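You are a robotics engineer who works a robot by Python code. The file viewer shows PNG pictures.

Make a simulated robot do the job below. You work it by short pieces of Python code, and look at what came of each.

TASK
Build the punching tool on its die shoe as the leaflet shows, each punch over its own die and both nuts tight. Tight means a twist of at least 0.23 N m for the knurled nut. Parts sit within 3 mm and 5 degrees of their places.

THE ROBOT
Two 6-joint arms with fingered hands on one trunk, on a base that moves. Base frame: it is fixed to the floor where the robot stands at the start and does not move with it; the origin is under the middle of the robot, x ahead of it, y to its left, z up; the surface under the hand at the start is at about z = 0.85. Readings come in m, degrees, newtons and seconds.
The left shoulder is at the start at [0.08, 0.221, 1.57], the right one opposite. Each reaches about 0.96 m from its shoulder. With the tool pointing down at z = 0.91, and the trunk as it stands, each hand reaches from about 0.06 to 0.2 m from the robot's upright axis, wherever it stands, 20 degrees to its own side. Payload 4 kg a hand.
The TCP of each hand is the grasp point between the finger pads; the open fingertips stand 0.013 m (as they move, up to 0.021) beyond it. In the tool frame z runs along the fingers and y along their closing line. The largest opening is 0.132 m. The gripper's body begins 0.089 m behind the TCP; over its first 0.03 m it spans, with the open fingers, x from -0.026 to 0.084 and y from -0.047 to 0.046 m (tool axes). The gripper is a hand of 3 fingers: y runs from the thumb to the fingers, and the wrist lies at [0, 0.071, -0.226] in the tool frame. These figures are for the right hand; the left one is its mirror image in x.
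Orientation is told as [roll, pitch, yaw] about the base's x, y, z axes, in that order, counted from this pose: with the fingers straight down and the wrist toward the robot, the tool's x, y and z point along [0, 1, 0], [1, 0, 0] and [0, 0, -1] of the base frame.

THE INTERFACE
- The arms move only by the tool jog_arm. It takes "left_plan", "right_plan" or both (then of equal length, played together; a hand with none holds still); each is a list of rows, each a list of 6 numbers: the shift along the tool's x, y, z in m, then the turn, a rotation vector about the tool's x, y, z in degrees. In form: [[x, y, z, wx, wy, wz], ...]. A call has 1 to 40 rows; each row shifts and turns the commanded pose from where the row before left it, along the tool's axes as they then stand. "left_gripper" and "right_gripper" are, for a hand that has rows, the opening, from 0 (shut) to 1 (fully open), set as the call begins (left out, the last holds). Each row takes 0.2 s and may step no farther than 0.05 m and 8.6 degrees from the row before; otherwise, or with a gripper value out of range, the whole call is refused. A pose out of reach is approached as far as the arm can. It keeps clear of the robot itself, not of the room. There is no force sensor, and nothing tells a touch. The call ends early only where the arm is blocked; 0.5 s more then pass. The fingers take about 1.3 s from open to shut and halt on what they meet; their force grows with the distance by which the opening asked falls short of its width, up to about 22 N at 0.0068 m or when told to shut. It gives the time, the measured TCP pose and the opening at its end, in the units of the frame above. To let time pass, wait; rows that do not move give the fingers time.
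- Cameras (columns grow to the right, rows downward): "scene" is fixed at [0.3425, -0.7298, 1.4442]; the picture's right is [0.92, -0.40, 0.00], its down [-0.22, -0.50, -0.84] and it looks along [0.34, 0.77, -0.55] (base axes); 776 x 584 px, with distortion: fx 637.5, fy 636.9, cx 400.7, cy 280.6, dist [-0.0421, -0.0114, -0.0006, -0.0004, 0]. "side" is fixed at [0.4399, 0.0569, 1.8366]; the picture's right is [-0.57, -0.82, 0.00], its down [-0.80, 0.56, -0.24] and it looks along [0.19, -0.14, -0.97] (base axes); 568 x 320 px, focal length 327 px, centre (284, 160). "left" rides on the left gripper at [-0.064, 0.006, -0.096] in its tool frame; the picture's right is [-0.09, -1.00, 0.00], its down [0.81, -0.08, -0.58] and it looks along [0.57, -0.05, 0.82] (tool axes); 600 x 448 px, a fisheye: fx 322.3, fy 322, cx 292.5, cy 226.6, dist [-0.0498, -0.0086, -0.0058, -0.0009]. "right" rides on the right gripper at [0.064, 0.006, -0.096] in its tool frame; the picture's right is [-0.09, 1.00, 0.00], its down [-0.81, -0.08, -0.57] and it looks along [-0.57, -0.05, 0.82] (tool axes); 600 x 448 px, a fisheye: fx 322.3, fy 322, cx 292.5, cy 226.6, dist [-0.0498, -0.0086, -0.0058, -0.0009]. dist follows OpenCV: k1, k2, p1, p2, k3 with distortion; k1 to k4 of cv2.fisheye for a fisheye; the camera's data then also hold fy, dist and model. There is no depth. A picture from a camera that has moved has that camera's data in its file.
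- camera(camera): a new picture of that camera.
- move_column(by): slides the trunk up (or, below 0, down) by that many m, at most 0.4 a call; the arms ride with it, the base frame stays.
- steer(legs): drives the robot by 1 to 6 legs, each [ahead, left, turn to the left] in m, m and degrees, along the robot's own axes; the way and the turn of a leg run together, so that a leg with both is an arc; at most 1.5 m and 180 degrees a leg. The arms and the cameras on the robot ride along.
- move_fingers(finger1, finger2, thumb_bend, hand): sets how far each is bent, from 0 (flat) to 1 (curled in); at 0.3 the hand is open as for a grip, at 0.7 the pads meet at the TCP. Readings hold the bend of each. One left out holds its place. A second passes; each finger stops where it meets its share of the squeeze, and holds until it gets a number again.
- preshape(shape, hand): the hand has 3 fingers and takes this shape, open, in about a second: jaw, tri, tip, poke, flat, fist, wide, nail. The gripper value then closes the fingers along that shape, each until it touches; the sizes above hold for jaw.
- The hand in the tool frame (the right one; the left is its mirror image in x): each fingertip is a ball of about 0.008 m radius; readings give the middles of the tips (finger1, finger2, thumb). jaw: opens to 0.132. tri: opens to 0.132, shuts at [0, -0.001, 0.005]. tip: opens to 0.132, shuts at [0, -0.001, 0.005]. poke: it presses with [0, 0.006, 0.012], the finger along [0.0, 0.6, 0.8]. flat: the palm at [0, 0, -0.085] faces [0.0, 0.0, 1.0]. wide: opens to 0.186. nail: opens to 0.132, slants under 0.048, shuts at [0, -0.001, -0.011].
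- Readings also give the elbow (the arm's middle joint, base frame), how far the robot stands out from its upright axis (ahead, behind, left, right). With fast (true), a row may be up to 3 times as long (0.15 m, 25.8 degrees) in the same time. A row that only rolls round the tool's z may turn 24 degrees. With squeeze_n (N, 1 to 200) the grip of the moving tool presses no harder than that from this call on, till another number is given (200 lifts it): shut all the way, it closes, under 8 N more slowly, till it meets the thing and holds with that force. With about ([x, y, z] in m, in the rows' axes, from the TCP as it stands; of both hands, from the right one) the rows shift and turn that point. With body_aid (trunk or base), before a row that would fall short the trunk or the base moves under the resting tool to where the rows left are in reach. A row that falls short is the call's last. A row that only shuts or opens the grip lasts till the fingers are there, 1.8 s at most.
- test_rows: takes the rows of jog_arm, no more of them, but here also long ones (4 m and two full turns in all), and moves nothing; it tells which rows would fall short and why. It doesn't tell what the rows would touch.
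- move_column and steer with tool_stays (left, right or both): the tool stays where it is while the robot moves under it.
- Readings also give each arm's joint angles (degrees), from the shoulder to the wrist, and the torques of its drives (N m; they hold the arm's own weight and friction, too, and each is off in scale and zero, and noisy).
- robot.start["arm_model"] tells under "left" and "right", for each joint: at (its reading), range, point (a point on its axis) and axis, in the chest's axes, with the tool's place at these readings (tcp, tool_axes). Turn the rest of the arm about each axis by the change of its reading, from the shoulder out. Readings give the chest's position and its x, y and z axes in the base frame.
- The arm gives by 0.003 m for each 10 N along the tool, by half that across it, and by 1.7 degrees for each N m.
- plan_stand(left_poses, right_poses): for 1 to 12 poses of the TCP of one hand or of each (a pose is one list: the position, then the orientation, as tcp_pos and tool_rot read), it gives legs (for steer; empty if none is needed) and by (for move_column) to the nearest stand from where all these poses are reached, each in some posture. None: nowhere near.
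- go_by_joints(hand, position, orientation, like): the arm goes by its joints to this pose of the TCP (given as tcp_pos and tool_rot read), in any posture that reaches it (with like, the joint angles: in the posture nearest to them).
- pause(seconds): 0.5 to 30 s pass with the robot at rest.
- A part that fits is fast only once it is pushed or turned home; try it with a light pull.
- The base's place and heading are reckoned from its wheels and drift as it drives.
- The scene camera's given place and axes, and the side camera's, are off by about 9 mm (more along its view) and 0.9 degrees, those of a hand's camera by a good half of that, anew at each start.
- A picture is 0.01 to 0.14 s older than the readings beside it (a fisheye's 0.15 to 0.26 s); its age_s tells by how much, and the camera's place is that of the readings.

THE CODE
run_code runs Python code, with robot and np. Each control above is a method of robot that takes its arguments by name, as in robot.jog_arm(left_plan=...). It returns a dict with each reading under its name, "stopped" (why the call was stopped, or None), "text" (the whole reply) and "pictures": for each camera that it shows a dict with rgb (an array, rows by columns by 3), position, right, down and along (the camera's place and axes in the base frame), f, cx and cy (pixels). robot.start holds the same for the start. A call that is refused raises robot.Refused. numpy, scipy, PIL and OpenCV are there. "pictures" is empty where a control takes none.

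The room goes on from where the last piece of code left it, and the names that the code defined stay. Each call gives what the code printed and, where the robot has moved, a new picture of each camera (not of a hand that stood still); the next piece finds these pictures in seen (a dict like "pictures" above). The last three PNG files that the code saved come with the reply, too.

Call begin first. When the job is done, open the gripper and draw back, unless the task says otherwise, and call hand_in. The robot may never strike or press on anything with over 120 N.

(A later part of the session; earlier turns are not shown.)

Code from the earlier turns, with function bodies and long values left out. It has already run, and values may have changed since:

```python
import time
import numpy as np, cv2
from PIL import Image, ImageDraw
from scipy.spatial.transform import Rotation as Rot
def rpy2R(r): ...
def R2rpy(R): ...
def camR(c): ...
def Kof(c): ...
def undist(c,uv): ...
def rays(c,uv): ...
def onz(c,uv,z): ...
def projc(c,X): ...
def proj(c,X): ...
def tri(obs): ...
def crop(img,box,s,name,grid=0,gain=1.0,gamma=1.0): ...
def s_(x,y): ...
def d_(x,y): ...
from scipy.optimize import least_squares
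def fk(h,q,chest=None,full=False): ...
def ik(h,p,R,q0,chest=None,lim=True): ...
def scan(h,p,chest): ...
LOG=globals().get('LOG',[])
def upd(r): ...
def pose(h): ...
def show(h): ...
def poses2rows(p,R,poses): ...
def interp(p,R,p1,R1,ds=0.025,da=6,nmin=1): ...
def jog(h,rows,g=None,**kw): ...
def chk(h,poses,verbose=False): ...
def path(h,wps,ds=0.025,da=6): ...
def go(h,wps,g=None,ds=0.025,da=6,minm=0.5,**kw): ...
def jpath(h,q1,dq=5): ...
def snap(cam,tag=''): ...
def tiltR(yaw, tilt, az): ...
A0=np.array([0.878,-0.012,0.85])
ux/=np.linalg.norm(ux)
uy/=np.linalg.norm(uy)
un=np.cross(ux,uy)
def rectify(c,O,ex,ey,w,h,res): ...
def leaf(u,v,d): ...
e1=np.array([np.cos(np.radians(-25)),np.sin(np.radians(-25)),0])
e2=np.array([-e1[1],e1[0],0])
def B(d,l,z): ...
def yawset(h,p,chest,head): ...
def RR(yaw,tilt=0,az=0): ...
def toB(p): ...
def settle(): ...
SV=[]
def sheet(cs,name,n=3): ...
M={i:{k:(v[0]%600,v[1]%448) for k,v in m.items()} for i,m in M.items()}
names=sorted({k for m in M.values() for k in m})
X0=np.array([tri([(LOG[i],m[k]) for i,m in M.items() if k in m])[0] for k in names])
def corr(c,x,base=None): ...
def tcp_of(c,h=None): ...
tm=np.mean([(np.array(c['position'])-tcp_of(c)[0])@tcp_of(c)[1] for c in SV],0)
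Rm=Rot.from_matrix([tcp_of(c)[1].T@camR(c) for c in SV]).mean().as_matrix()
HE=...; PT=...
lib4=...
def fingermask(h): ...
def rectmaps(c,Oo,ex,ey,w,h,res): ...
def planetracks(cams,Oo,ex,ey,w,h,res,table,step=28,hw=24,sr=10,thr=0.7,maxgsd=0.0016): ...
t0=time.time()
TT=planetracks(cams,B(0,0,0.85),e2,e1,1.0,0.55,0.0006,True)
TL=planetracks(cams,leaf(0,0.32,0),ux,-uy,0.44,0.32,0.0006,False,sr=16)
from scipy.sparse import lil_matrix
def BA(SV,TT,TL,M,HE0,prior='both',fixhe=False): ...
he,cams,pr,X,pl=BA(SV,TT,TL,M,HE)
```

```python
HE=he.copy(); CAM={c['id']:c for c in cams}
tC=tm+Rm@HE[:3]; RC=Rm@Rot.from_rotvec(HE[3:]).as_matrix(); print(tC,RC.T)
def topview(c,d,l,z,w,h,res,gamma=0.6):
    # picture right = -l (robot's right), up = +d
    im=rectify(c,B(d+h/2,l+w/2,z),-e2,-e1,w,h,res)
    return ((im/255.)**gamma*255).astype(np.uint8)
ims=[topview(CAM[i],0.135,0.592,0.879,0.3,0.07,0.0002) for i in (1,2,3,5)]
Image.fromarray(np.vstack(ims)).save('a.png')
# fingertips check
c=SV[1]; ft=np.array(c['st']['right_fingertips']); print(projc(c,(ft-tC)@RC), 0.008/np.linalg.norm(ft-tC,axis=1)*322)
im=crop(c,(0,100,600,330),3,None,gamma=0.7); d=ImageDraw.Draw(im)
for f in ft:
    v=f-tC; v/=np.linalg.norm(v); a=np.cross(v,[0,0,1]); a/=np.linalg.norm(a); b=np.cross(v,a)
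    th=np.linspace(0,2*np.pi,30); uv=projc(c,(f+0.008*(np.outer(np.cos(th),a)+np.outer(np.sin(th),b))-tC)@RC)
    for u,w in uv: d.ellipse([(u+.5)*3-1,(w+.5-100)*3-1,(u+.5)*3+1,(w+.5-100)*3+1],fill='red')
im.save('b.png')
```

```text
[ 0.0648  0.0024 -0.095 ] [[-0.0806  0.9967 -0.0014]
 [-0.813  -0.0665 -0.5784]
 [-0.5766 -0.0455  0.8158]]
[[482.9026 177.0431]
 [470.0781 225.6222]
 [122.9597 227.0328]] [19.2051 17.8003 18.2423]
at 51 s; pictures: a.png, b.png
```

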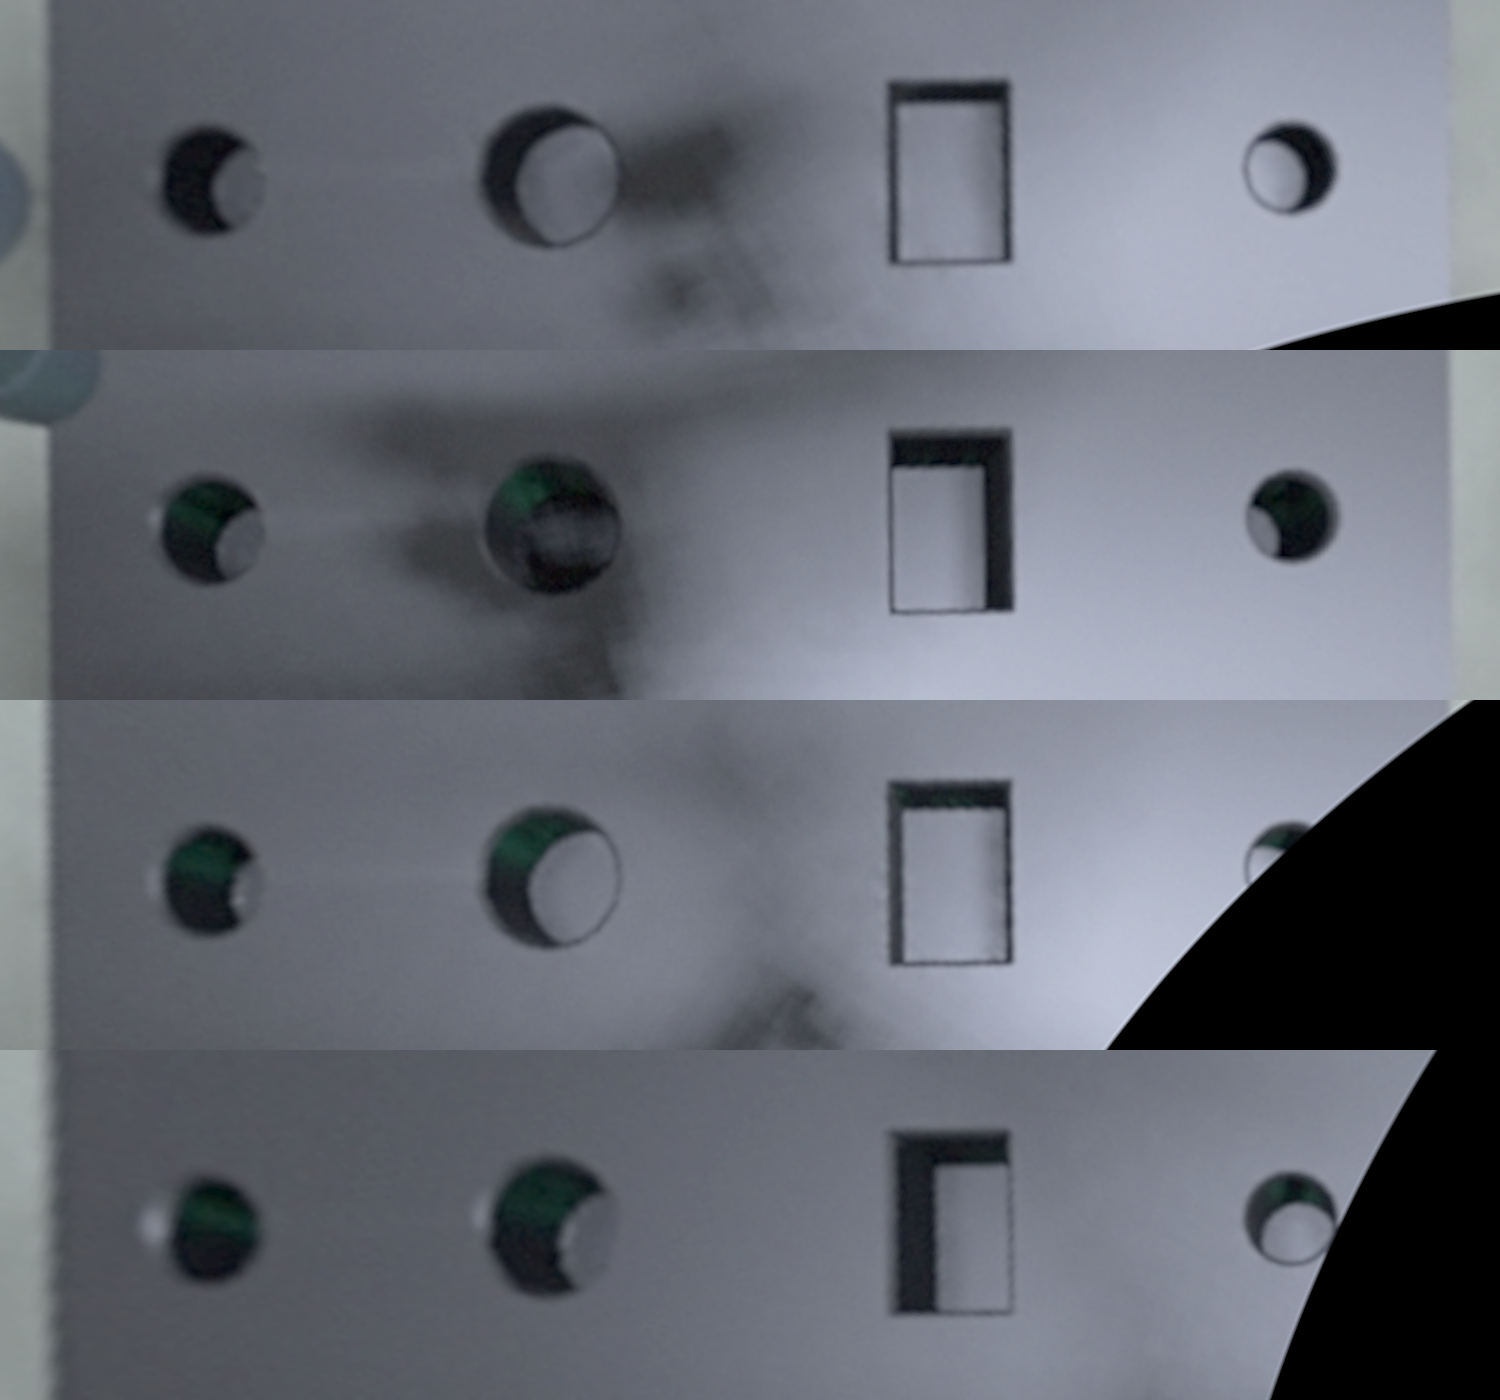

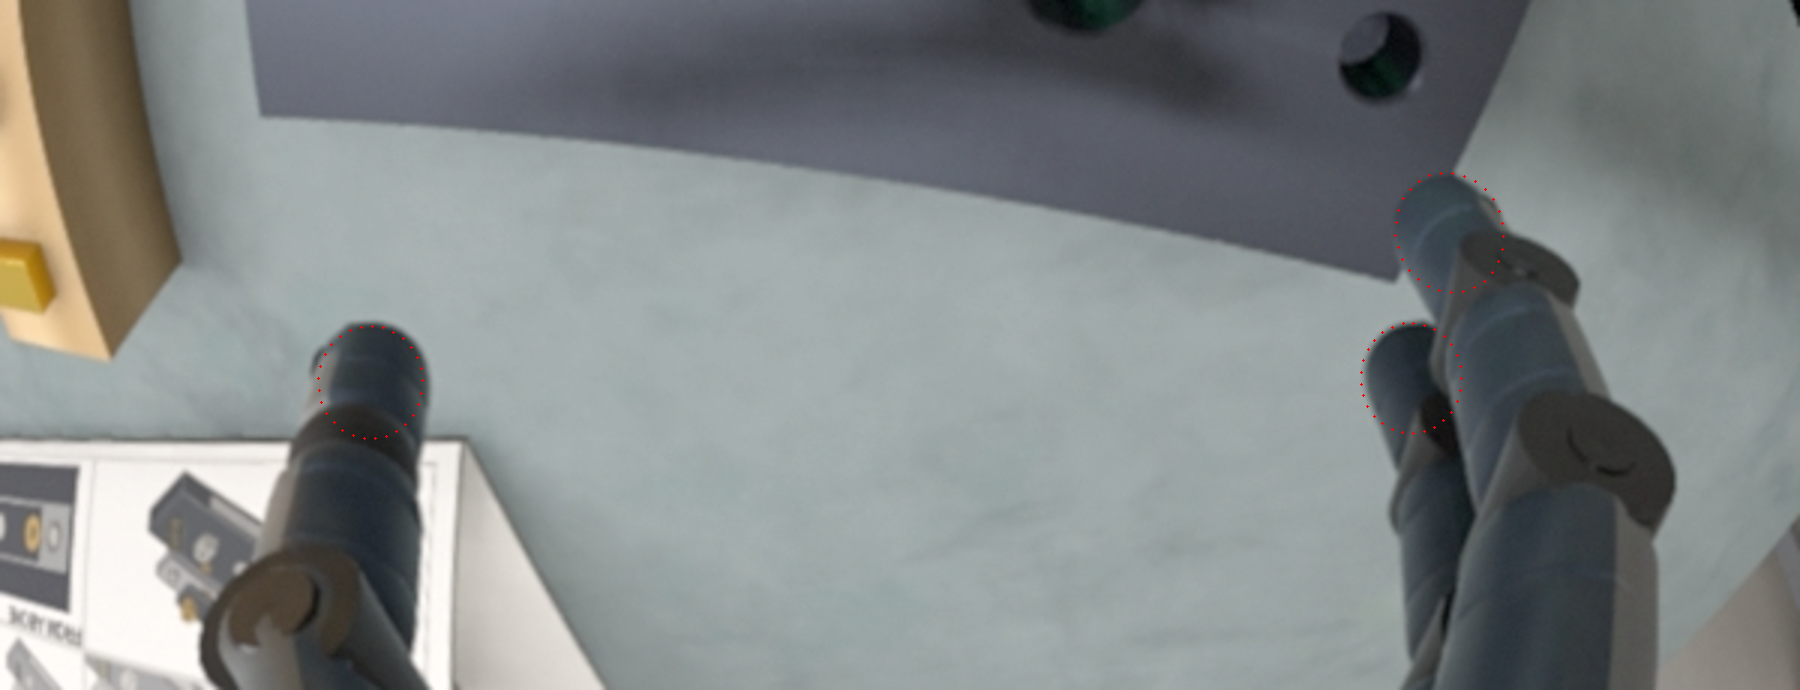

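```python
lib5 = r'''
from scipy.ndimage import map_coordinates, gaussian_filter1d
def prof(c,uv,n,rng,step=0.25):
    s=np.arange(-rng,rng+1e-6,step); P=uv[:,None,:]+s[None,:,None]*n[:,None,:]
    if '_g' not in c: c['_g']=(c['rgb'].astype(np.float32)/255)
    v=np.stack([map_coordinates(c['_g'][...,k],[P[...,1],P[...,0]],order=1,mode='nearest') for k in range(3)],-1)
    return s,v
def edges(c,X,T,rng=3,pol=0,ming=0.012,mask=None):
    uv=proj(c,X); t=proj(c,X+T*1e-4)-uv; t/=np.linalg.norm(t,axis=1)[:,None]+1e-12; n=np.c_[t[:,1],-t[:,0]]
    s,v=prof(c,uv,n,rng+1); v=(v+prof(c,uv+t*.7,n,rng+1)[1]+prof(c,uv-t*.7,n,rng+1)[1])/3
    g=gaussian_filter1d(v,2.5,axis=1,order=1)*4
    G=np.sqrt((g**2).mean(2)) if pol==0 else pol*g.mean(2)
    Gw=G*np.exp(-0.5*(s/(rng*1.2))**2); pk=np.zeros_like(G,bool); pk[:,3:-3]=(G[:,3:-3]>=G[:,2:-4])&(G[:,3:-3]>=G[:,4:-2])
    k=np.argmax(np.where(pk,Gw,-1),1); i=np.arange(len(k)); ok=pk[i,k]&(G[i,k]>ming); k=np.clip(k,1,len(s)-2)
    a,b,cc=G[i,k-1],G[i,k],G[i,k+1]; off=s[k]+0.25*0.5*(a-cc)/np.minimum(a-2*b+cc,-1e-9)
    H,W=c['rgb'].shape[:2]; ok&=(uv[:,0]>4)&(uv[:,0]<W-4)&(uv[:,1]>4)&(uv[:,1]<H-4)
    if c.get('model')=='fisheye': ok&=np.hypot(uv[:,0]-292.5,uv[:,1]-226.6)<312
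    if mask is not None: ok&=mask[np.clip(uv[:,1].astype(int),0,H-1),np.clip(uv[:,0].astype(int),0,W-1)]>0
    return uv+off[:,None]*n,n,ok
def efit(model,x0,cs,rngs=(4,2.5,1.5),pol=0,sig=None,mask='open',ming=0.012,verbose=True):
    x=np.array(x0,float); x0=x.copy()
    for rng in rngs:
        E=[]
        for c in cs:
            X,T=model(x,c); mk=(fingermask(c['cam']) if c.get('cam') in('left','right') else None) if isinstance(mask,str) else mask
            E.append(edges(c,X,T,rng,pol,ming,mk))
        def f(x):
            r=[(((proj(c,model(x,c)[0])-e)*n).sum(1))[ok] for c,(e,n,ok) in zip(cs,E)]
            return np.concatenate(r+([] if sig is None else [(x-x0)/np.array(sig)*0.5]))
        r=least_squares(f,x,loss='cauchy',f_scale=0.4,x_scale='jac',diff_step=None); x=r.x
    if verbose: print('   n',[int(e[2].sum()) for e in E],'med',round(float(np.median(np.abs(r.fun))),2))
    return x
def circ(c0,r,n=48,a0=0,a1=360,R=None):
    th=np.radians(np.linspace(a0,a1,n,endpoint=False)); R=np.eye(3) if R is None else R
    return np.array(c0)+r*np.c_[np.cos(th),np.sin(th),0*th]@R.T,np.c_[-np.sin(th),np.cos(th),0*th]@R.T
def seg(a,b,n=12,m=0.12):
    a=np.array(a);b=np.array(b);t=np.linspace(m,1-m,n)[:,None]; return a+t*(b-a),np.tile((b-a)/np.linalg.norm(b-a),(n,1))
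def cat(*L): return np.vstack([l[0] for l in L]),np.vstack([l[1] for l in L])
def rect(c0,a,b,ang,n=12,R=None,m=0.12):
    # a along the direction ang (deg, bench frame), b across
    R=Rot.from_euler('z',ang-25,degrees=True).as_matrix() if R is None else R
    P=[np.array(c0)+R@np.array([sx*a/2,sy*b/2,0]) for sx,sy in((1,1),(-1,1),(-1,-1),(1,-1))]
    return cat(*[seg(P[i],P[(i+1)%4],n,m) for i in range(4)])
def sil(c,p0,p1,r,n=12):
    p0=np.array(p0);p1=np.array(p1);a=(p1-p0)/np.linalg.norm(p1-p0); v=np.array(c['position'])-p0; v-=a*(v@a); D=np.linalg.norm(v); v/=D; w=np.cross(a,v)
    k=min(r/D,.99); o1=r*(k*v+np.sqrt(1-k*k)*w); o2=r*(k*v-np.sqrt(1-k*k)*w)
    return cat(seg(p1+o1,p0+o1,n,0),seg(p0+o2,p1+o2,n,0))
def overlay(c,Xs,name=None,pad=25,size=600,gamma=0.7,box=None,cols=('red','cyan','lime','magenta','yellow')):
    if not isinstance(Xs,list): Xs=[Xs]
    uvs=[proj(c,X) for X in Xs]; al=np.vstack(uvs)
    if box is None:
        m=(al.max(0)+al.min(0))/2; h=int((al.max(0)-al.min(0)).max()/2+pad); box=(int(m[0])-h,int(m[1])-h,int(m[0])+h,int(m[1])+h)
    s=size/(box[2]-box[0]); im=crop(c,box,s,None,gamma=gamma); d=ImageDraw.Draw(im)
    for uv,col in zip(uvs,cols*9):
        for u,v in uv:
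            x=(u+.5-box[0])*s;y=(v+.5-box[1])*s; d.ellipse([x-1,y-1,x+1,y+1],fill=col)
    if name: im.save(name)
    return im
def tile(ims,name,n=4):
    w=max(i.width for i in ims);h=max(i.height for i in ims); o=Image.new('RGB',(w*min(n,len(ims)),h*((len(ims)+n-1)//n)))
    for k,i in enumerate(ims): o.paste(i,(k%n*w,k//n*h))
    o.save(name)
'''
open('lib5.py','w').write(lib5); exec(lib5)
mc=lambda x,c: circ(B(*x[:3]),x[3])
mr=lambda x,c: rect(B(*x[:3]),x[3],x[4],x[5])
G={}; ims=[]
for k,x0,ids in (('od',(.2644,.1556,.883,.0125),(9,10,11,12,13)),('nutB',(.2779,.0962,.867,.013),(9,10,11,12,13)),('nutA',(.0324,.5591,.867,.013),(4,5,7)),('pr',(.172,.3517,.906,.011),(1,6,7,8,9)),('sh',(.1282,.1345,.914,.011),(9,10,12,13))):
    G[k]=efit(mc,x0,[CAM[i] for i in ids]); print(k,G[k])
    ims+=[overlay(CAM[i],mc(G[k],None)[0],size=400,pad=15) for i in (ids[1],ids[2])]
for k,x0,ids in (('qd',(.0461,.0482,.883,.033,.021,10),(9,12,13)),('pq',(.2326,.3523,.906,.018,.028,0),(1,6,7,8,10))):
    G[k]=efit(mr,x0,[CAM[i] for i in ids],rngs=(6,4,2.5,1.5)); print(k,G[k])
    ims+=[overlay(CAM[i],mr(G[k],None)[0],size=400,pad=15) for i in ids[:3]]
tile(ims,'a.png')
```

```text
n [48, 42, 48, 48, 48] med 0.09
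od [0.2641 0.1555 0.8838 0.013 ]
   n [29, 48, 48, 48, 48] med 0.17
nutB [0.2772 0.0958 0.8693 0.0136]
   n [48, 48, 30] med 0.21
nutA [0.033  0.5589 0.8696 0.0134]
   n [37, 48, 48, 48, 48] med 0.15
pr [0.1721 0.3514 0.9096 0.0121]
   n [48, 48, 48, 48] med 0.28
sh [0.1281 0.1341 0.9149 0.011 ]
   n [16, 48, 48] med 0.09
qd [ 0.046   0.0475  0.8826  0.0333  0.0218 12.3877]
   n [48, 48, 48, 48, 48] med 0.17
pq [0.2321 0.3517 0.9093 0.02   0.0298 0.7617]
at 51 s; pictures: a.png
```

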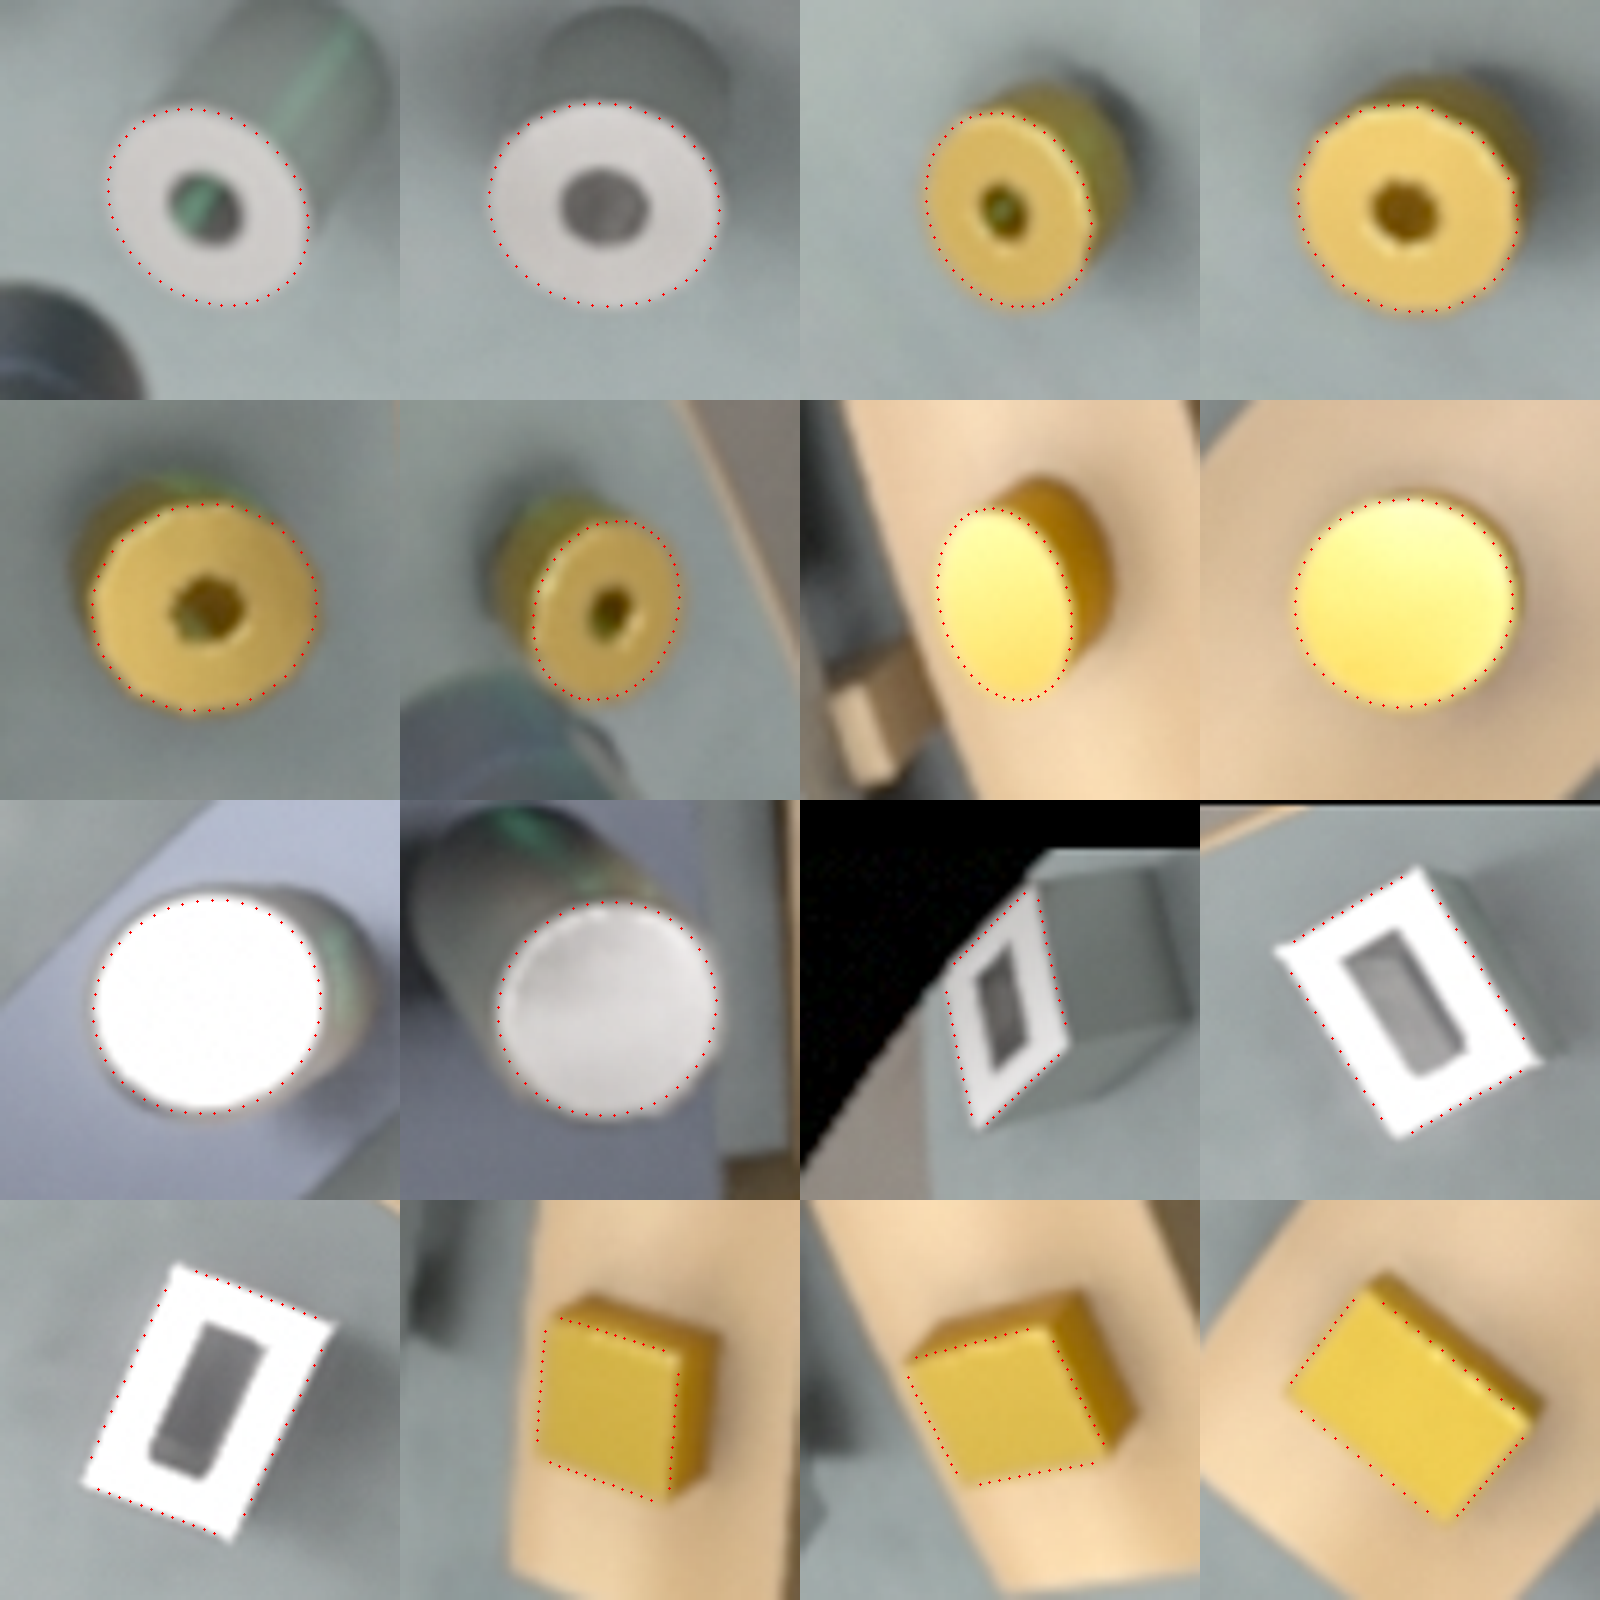

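```python
def fr(x):  # frame: centre d,l,z and angle -> origin, R
    return B(*x[:3]),Rot.from_euler('z',x[3]-25,degrees=True).as_matrix()
def shoe(x,c=None):
    o,R=fr(x); ax=R[:,0]
    return cat(rect(o,x[4],x[5],x[3],30,m=0.03),circ(o+ax*x[6],x[7],24),circ(o-ax*x[6],x[8],24),circ(o+ax*x[9],x[10],24),rect(o-ax*x[9],x[11],x[12],x[3],6))
G['shoe']=efit(shoe,(.1351,.5917,.879,90.75,.28,.11,.108,.011,.0094,.04,.0142,.025,.037),[CAM[i] for i in (1,2,3,4,5,6)]); print('shoe',G['shoe'])
def holder(x,c=None):
    o,R=fr(x); ax=R[:,0]
    return cat(rect(o,x[4],x[5],x[3],30,m=0.03),circ(o+ax*x[6],x[7],24),circ(o-ax*x[6],x[8],24),circ(o+ax*x[9],x[10],24),rect(o-ax*x[9],x[11],x[12],x[3],6))
G['holder']=efit(holder,(.1345,.234,.883,-3.95,.264,.05,.108,.011,.009,.04,.009,.014,.024),[CAM[i] for i in (7,8,9,10,11,12,13)],rngs=(6,4,2.5,1.5)); print('holder',G['holder'])
def topp(x,c=None):
    o,R=fr(x); ax=R[:,0]
    return cat(rect(o,x[4],x[5],x[3],20,m=0.03),circ(o+ax*x[6],x[7],24),circ(o-ax*x[6],x[7],24))
G['top']=efit(topp,(.1281,.1342,.877,-3.95,.17,.044,.07,.005),[CAM[i] for i in (9,10,11,12,13)],rngs=(6,4,2.5,1.5)); print('top',G['top'])
G['block']=efit(mr,(.142,.352,.899,.235,.056,0.5),[CAM[i] for i in (1,6,7,8,9,10)],rngs=(8,6,4,2.5,1.5)); print('block',G['block'])
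full=(0,0,600,448)
tile([overlay(CAM[i],[shoe(G['shoe'])[0],holder(G['holder'])[0],topp(G['top'])[0],mr(G['block'],0)[0]],box=full,size=900) for i in (1,7,10,13)],'a.png',2)
Image.fromarray(np.vstack([rectify(CAM[i],B(-0.01,.27,.883),e1,-e2,0.29,0.07,0.0002) for i in (9,10,11,12)])).save('b.png')
```

```text
n [185, 176, 165, 144, 178, 148] med 0.22
shoe [ 0.135   0.592   0.8791 90.6803  0.2805  0.1102  0.1078  0.0107  0.0094  0.04    0.0144  0.025   0.0372]
   n [83, 107, 130, 216, 110, 63, 146] med 0.13
holder [ 0.1341  0.2339  0.8838 -3.6816  0.2649  0.0505  0.1084  0.0115  0.0097  0.0403  0.0095  0.0152  0.0271]
   n [73, 76, 51, 122, 124] med 0.16
top [ 0.1282  0.1341  0.8772 -3.7523  0.1693  0.0434  0.0699  0.0053]
   n [22, 24, 30, 24, 23, 40] med 0.07
block [0.1417 0.3512 0.8995 0.2508 0.0601 0.3096]
at 51 s; pictures: a.png, b.png
```

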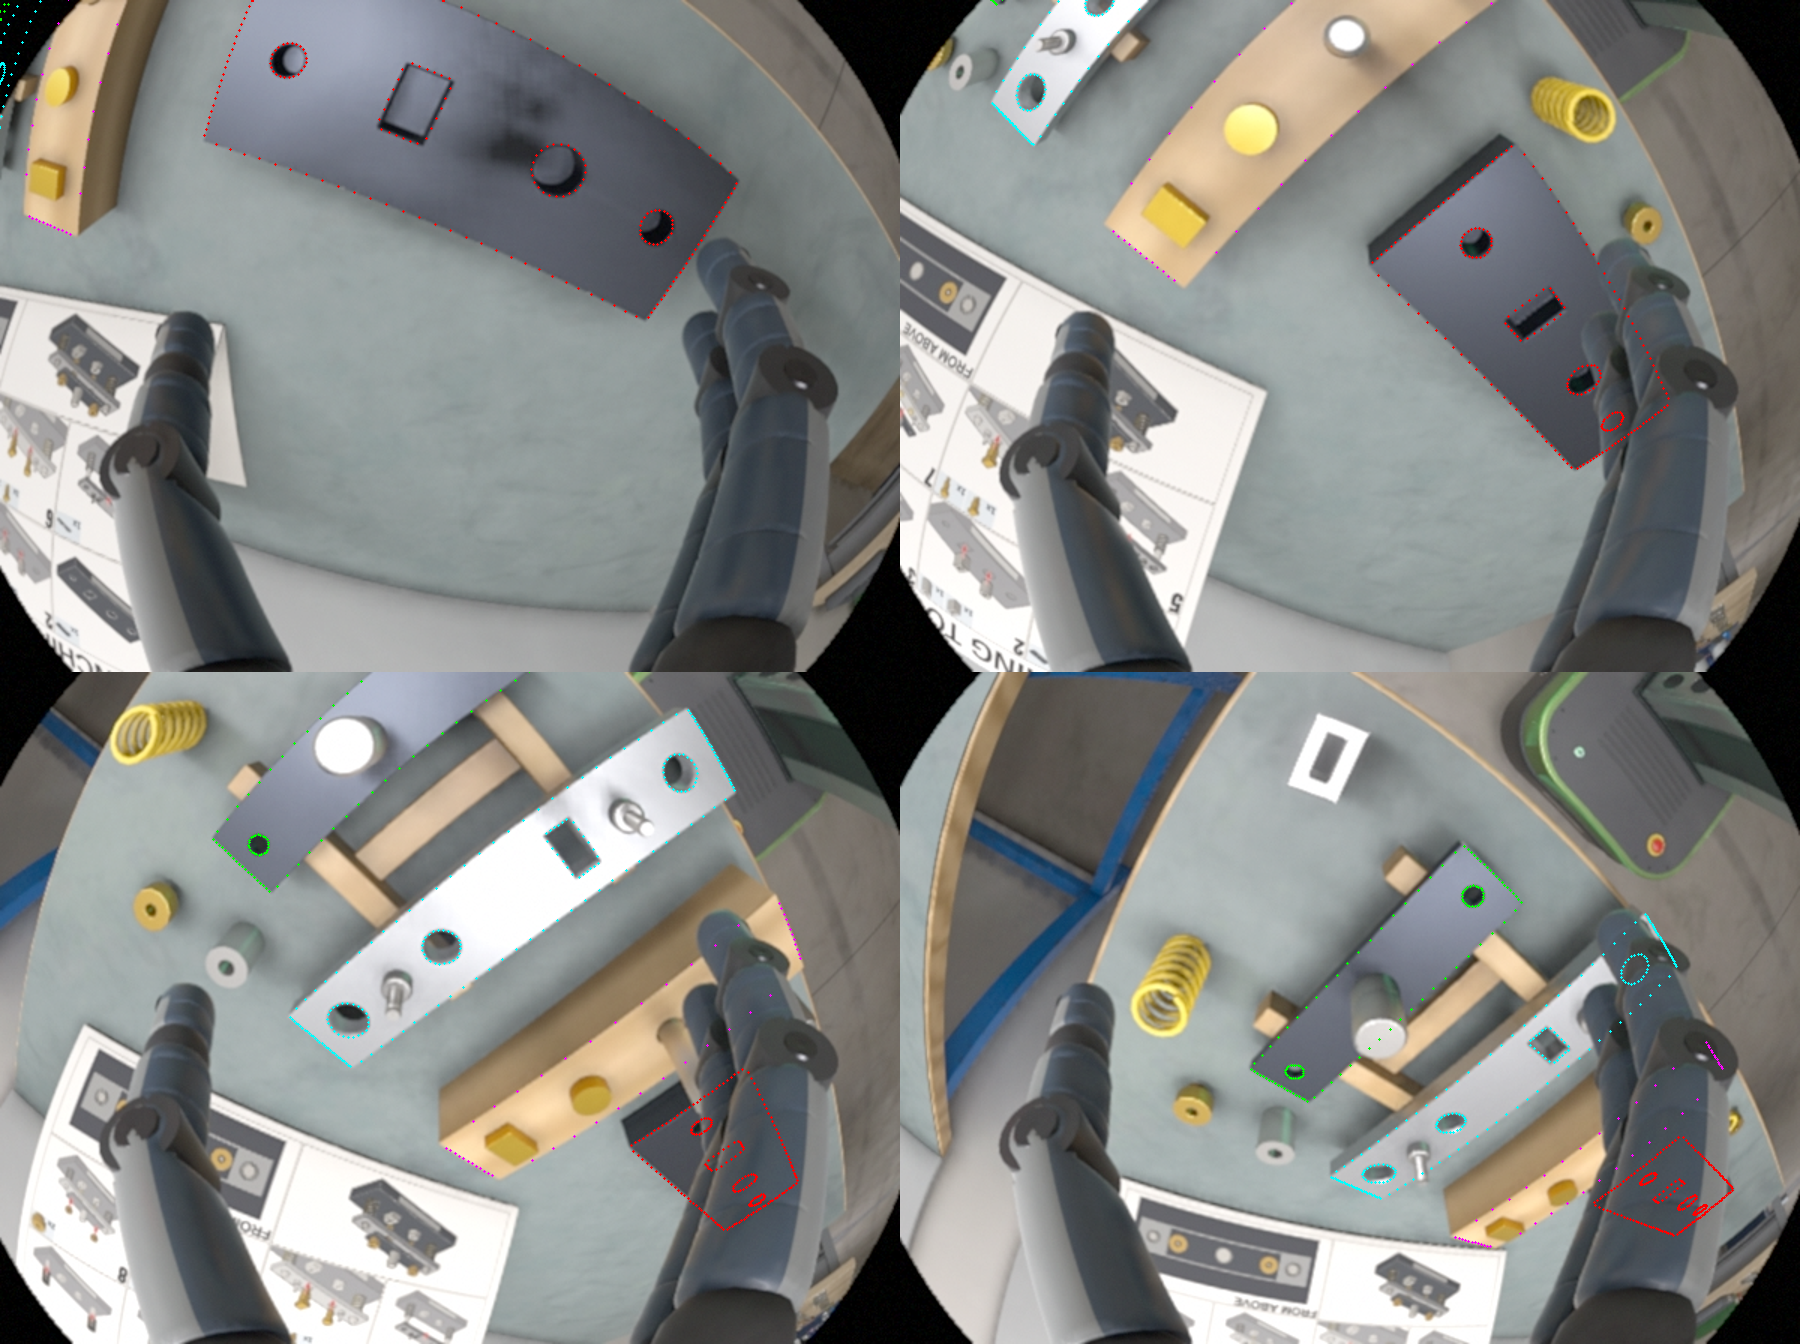

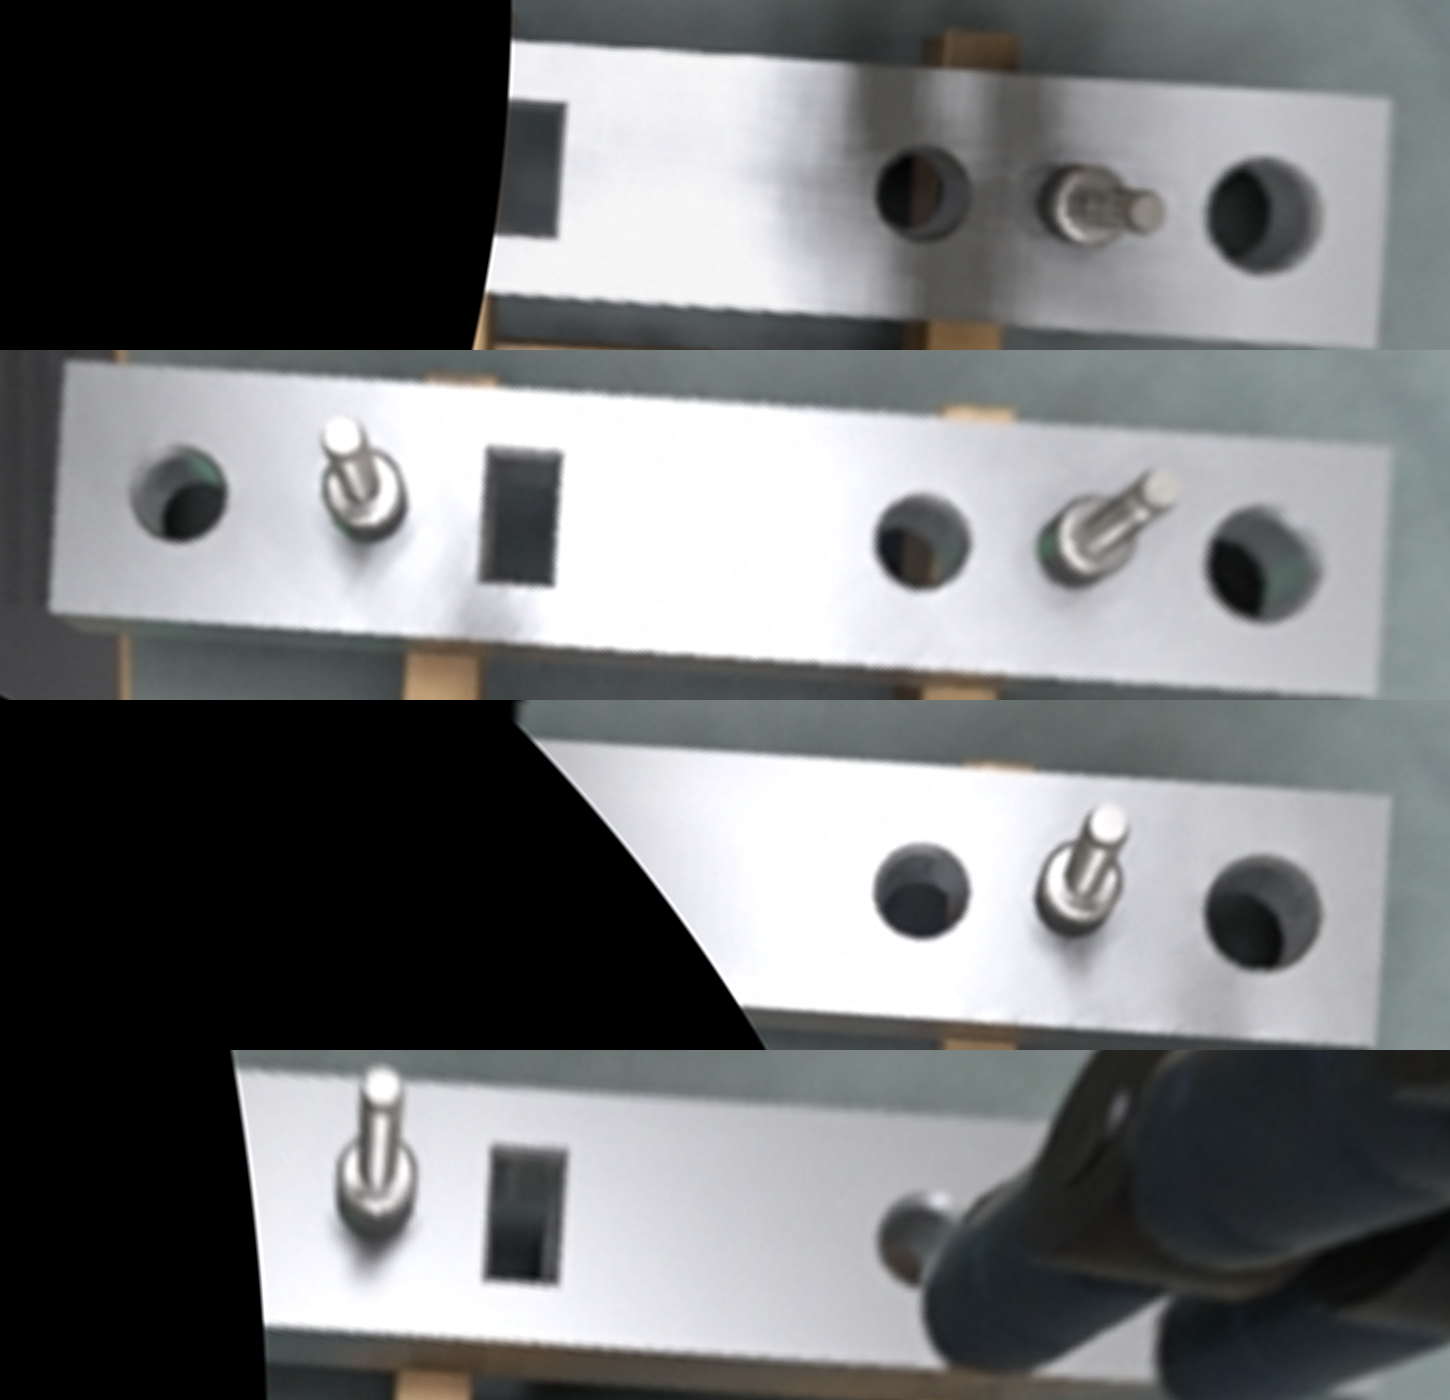

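```python
So,SR=fr(G['shoe']); Sx=SR[:,0]
H={'h2':So+Sx*.108,'h1':So-Sx*.108,'rp':So+Sx*.04,'qp':So-Sx*.04}
def floorarc(c0):
    def m(x,c):
        v=c0-np.array(c['position']); a=np.degrees(np.arctan2(v[1],v[0]))
        return circ(c0-[0,0,x[0]],x[1],16,a-45,a+45)
    return m
for k,r0,ids in (('rp',.0135,(1,3,4,5)),('h2',.0095,(1,2,3)),('h1',.008,(1,5,6,7))):
    for d0 in (0.016,0.022):
        print(k,efit(floorarc(H[k]),(d0,r0),[CAM[i] for i in ids],rngs=(3,2,1.5),sig=(0.05,0.0005)))
ims=[]
for i in (1,2,3,4,5,7):
    ims.append(overlay(CAM[i],[rect(H['qp']-[0,0,.016],.023,.035,90.7)[0],circ(H['rp']-[0,0,.016],.0135)[0],circ(H['h1']-[0,0,.022],.008)[0],circ(H['h2']-[0,0,.022],.0095)[0]],box=(120,0,500,280),size=900,gamma=0.5))
tile(ims,'a.png',2)
```

```text
n [16, 16, 16, 16] med 0.18
rp [0.018 0.013]
   n [16, 16, 16, 16] med 0.18
rp [0.018 0.013]
   n [16, 16, 16] med 0.15
h2 [0.0174 0.0098]
   n [16, 16, 16] med 0.15
h2 [0.0174 0.0098]
   n [16, 16, 16, 16] med 0.1
h1 [0.0173 0.0077]
   n [16, 16, 16, 16] med 0.1
h1 [0.0173 0.0077]
at 51 s; pictures: a.png
```

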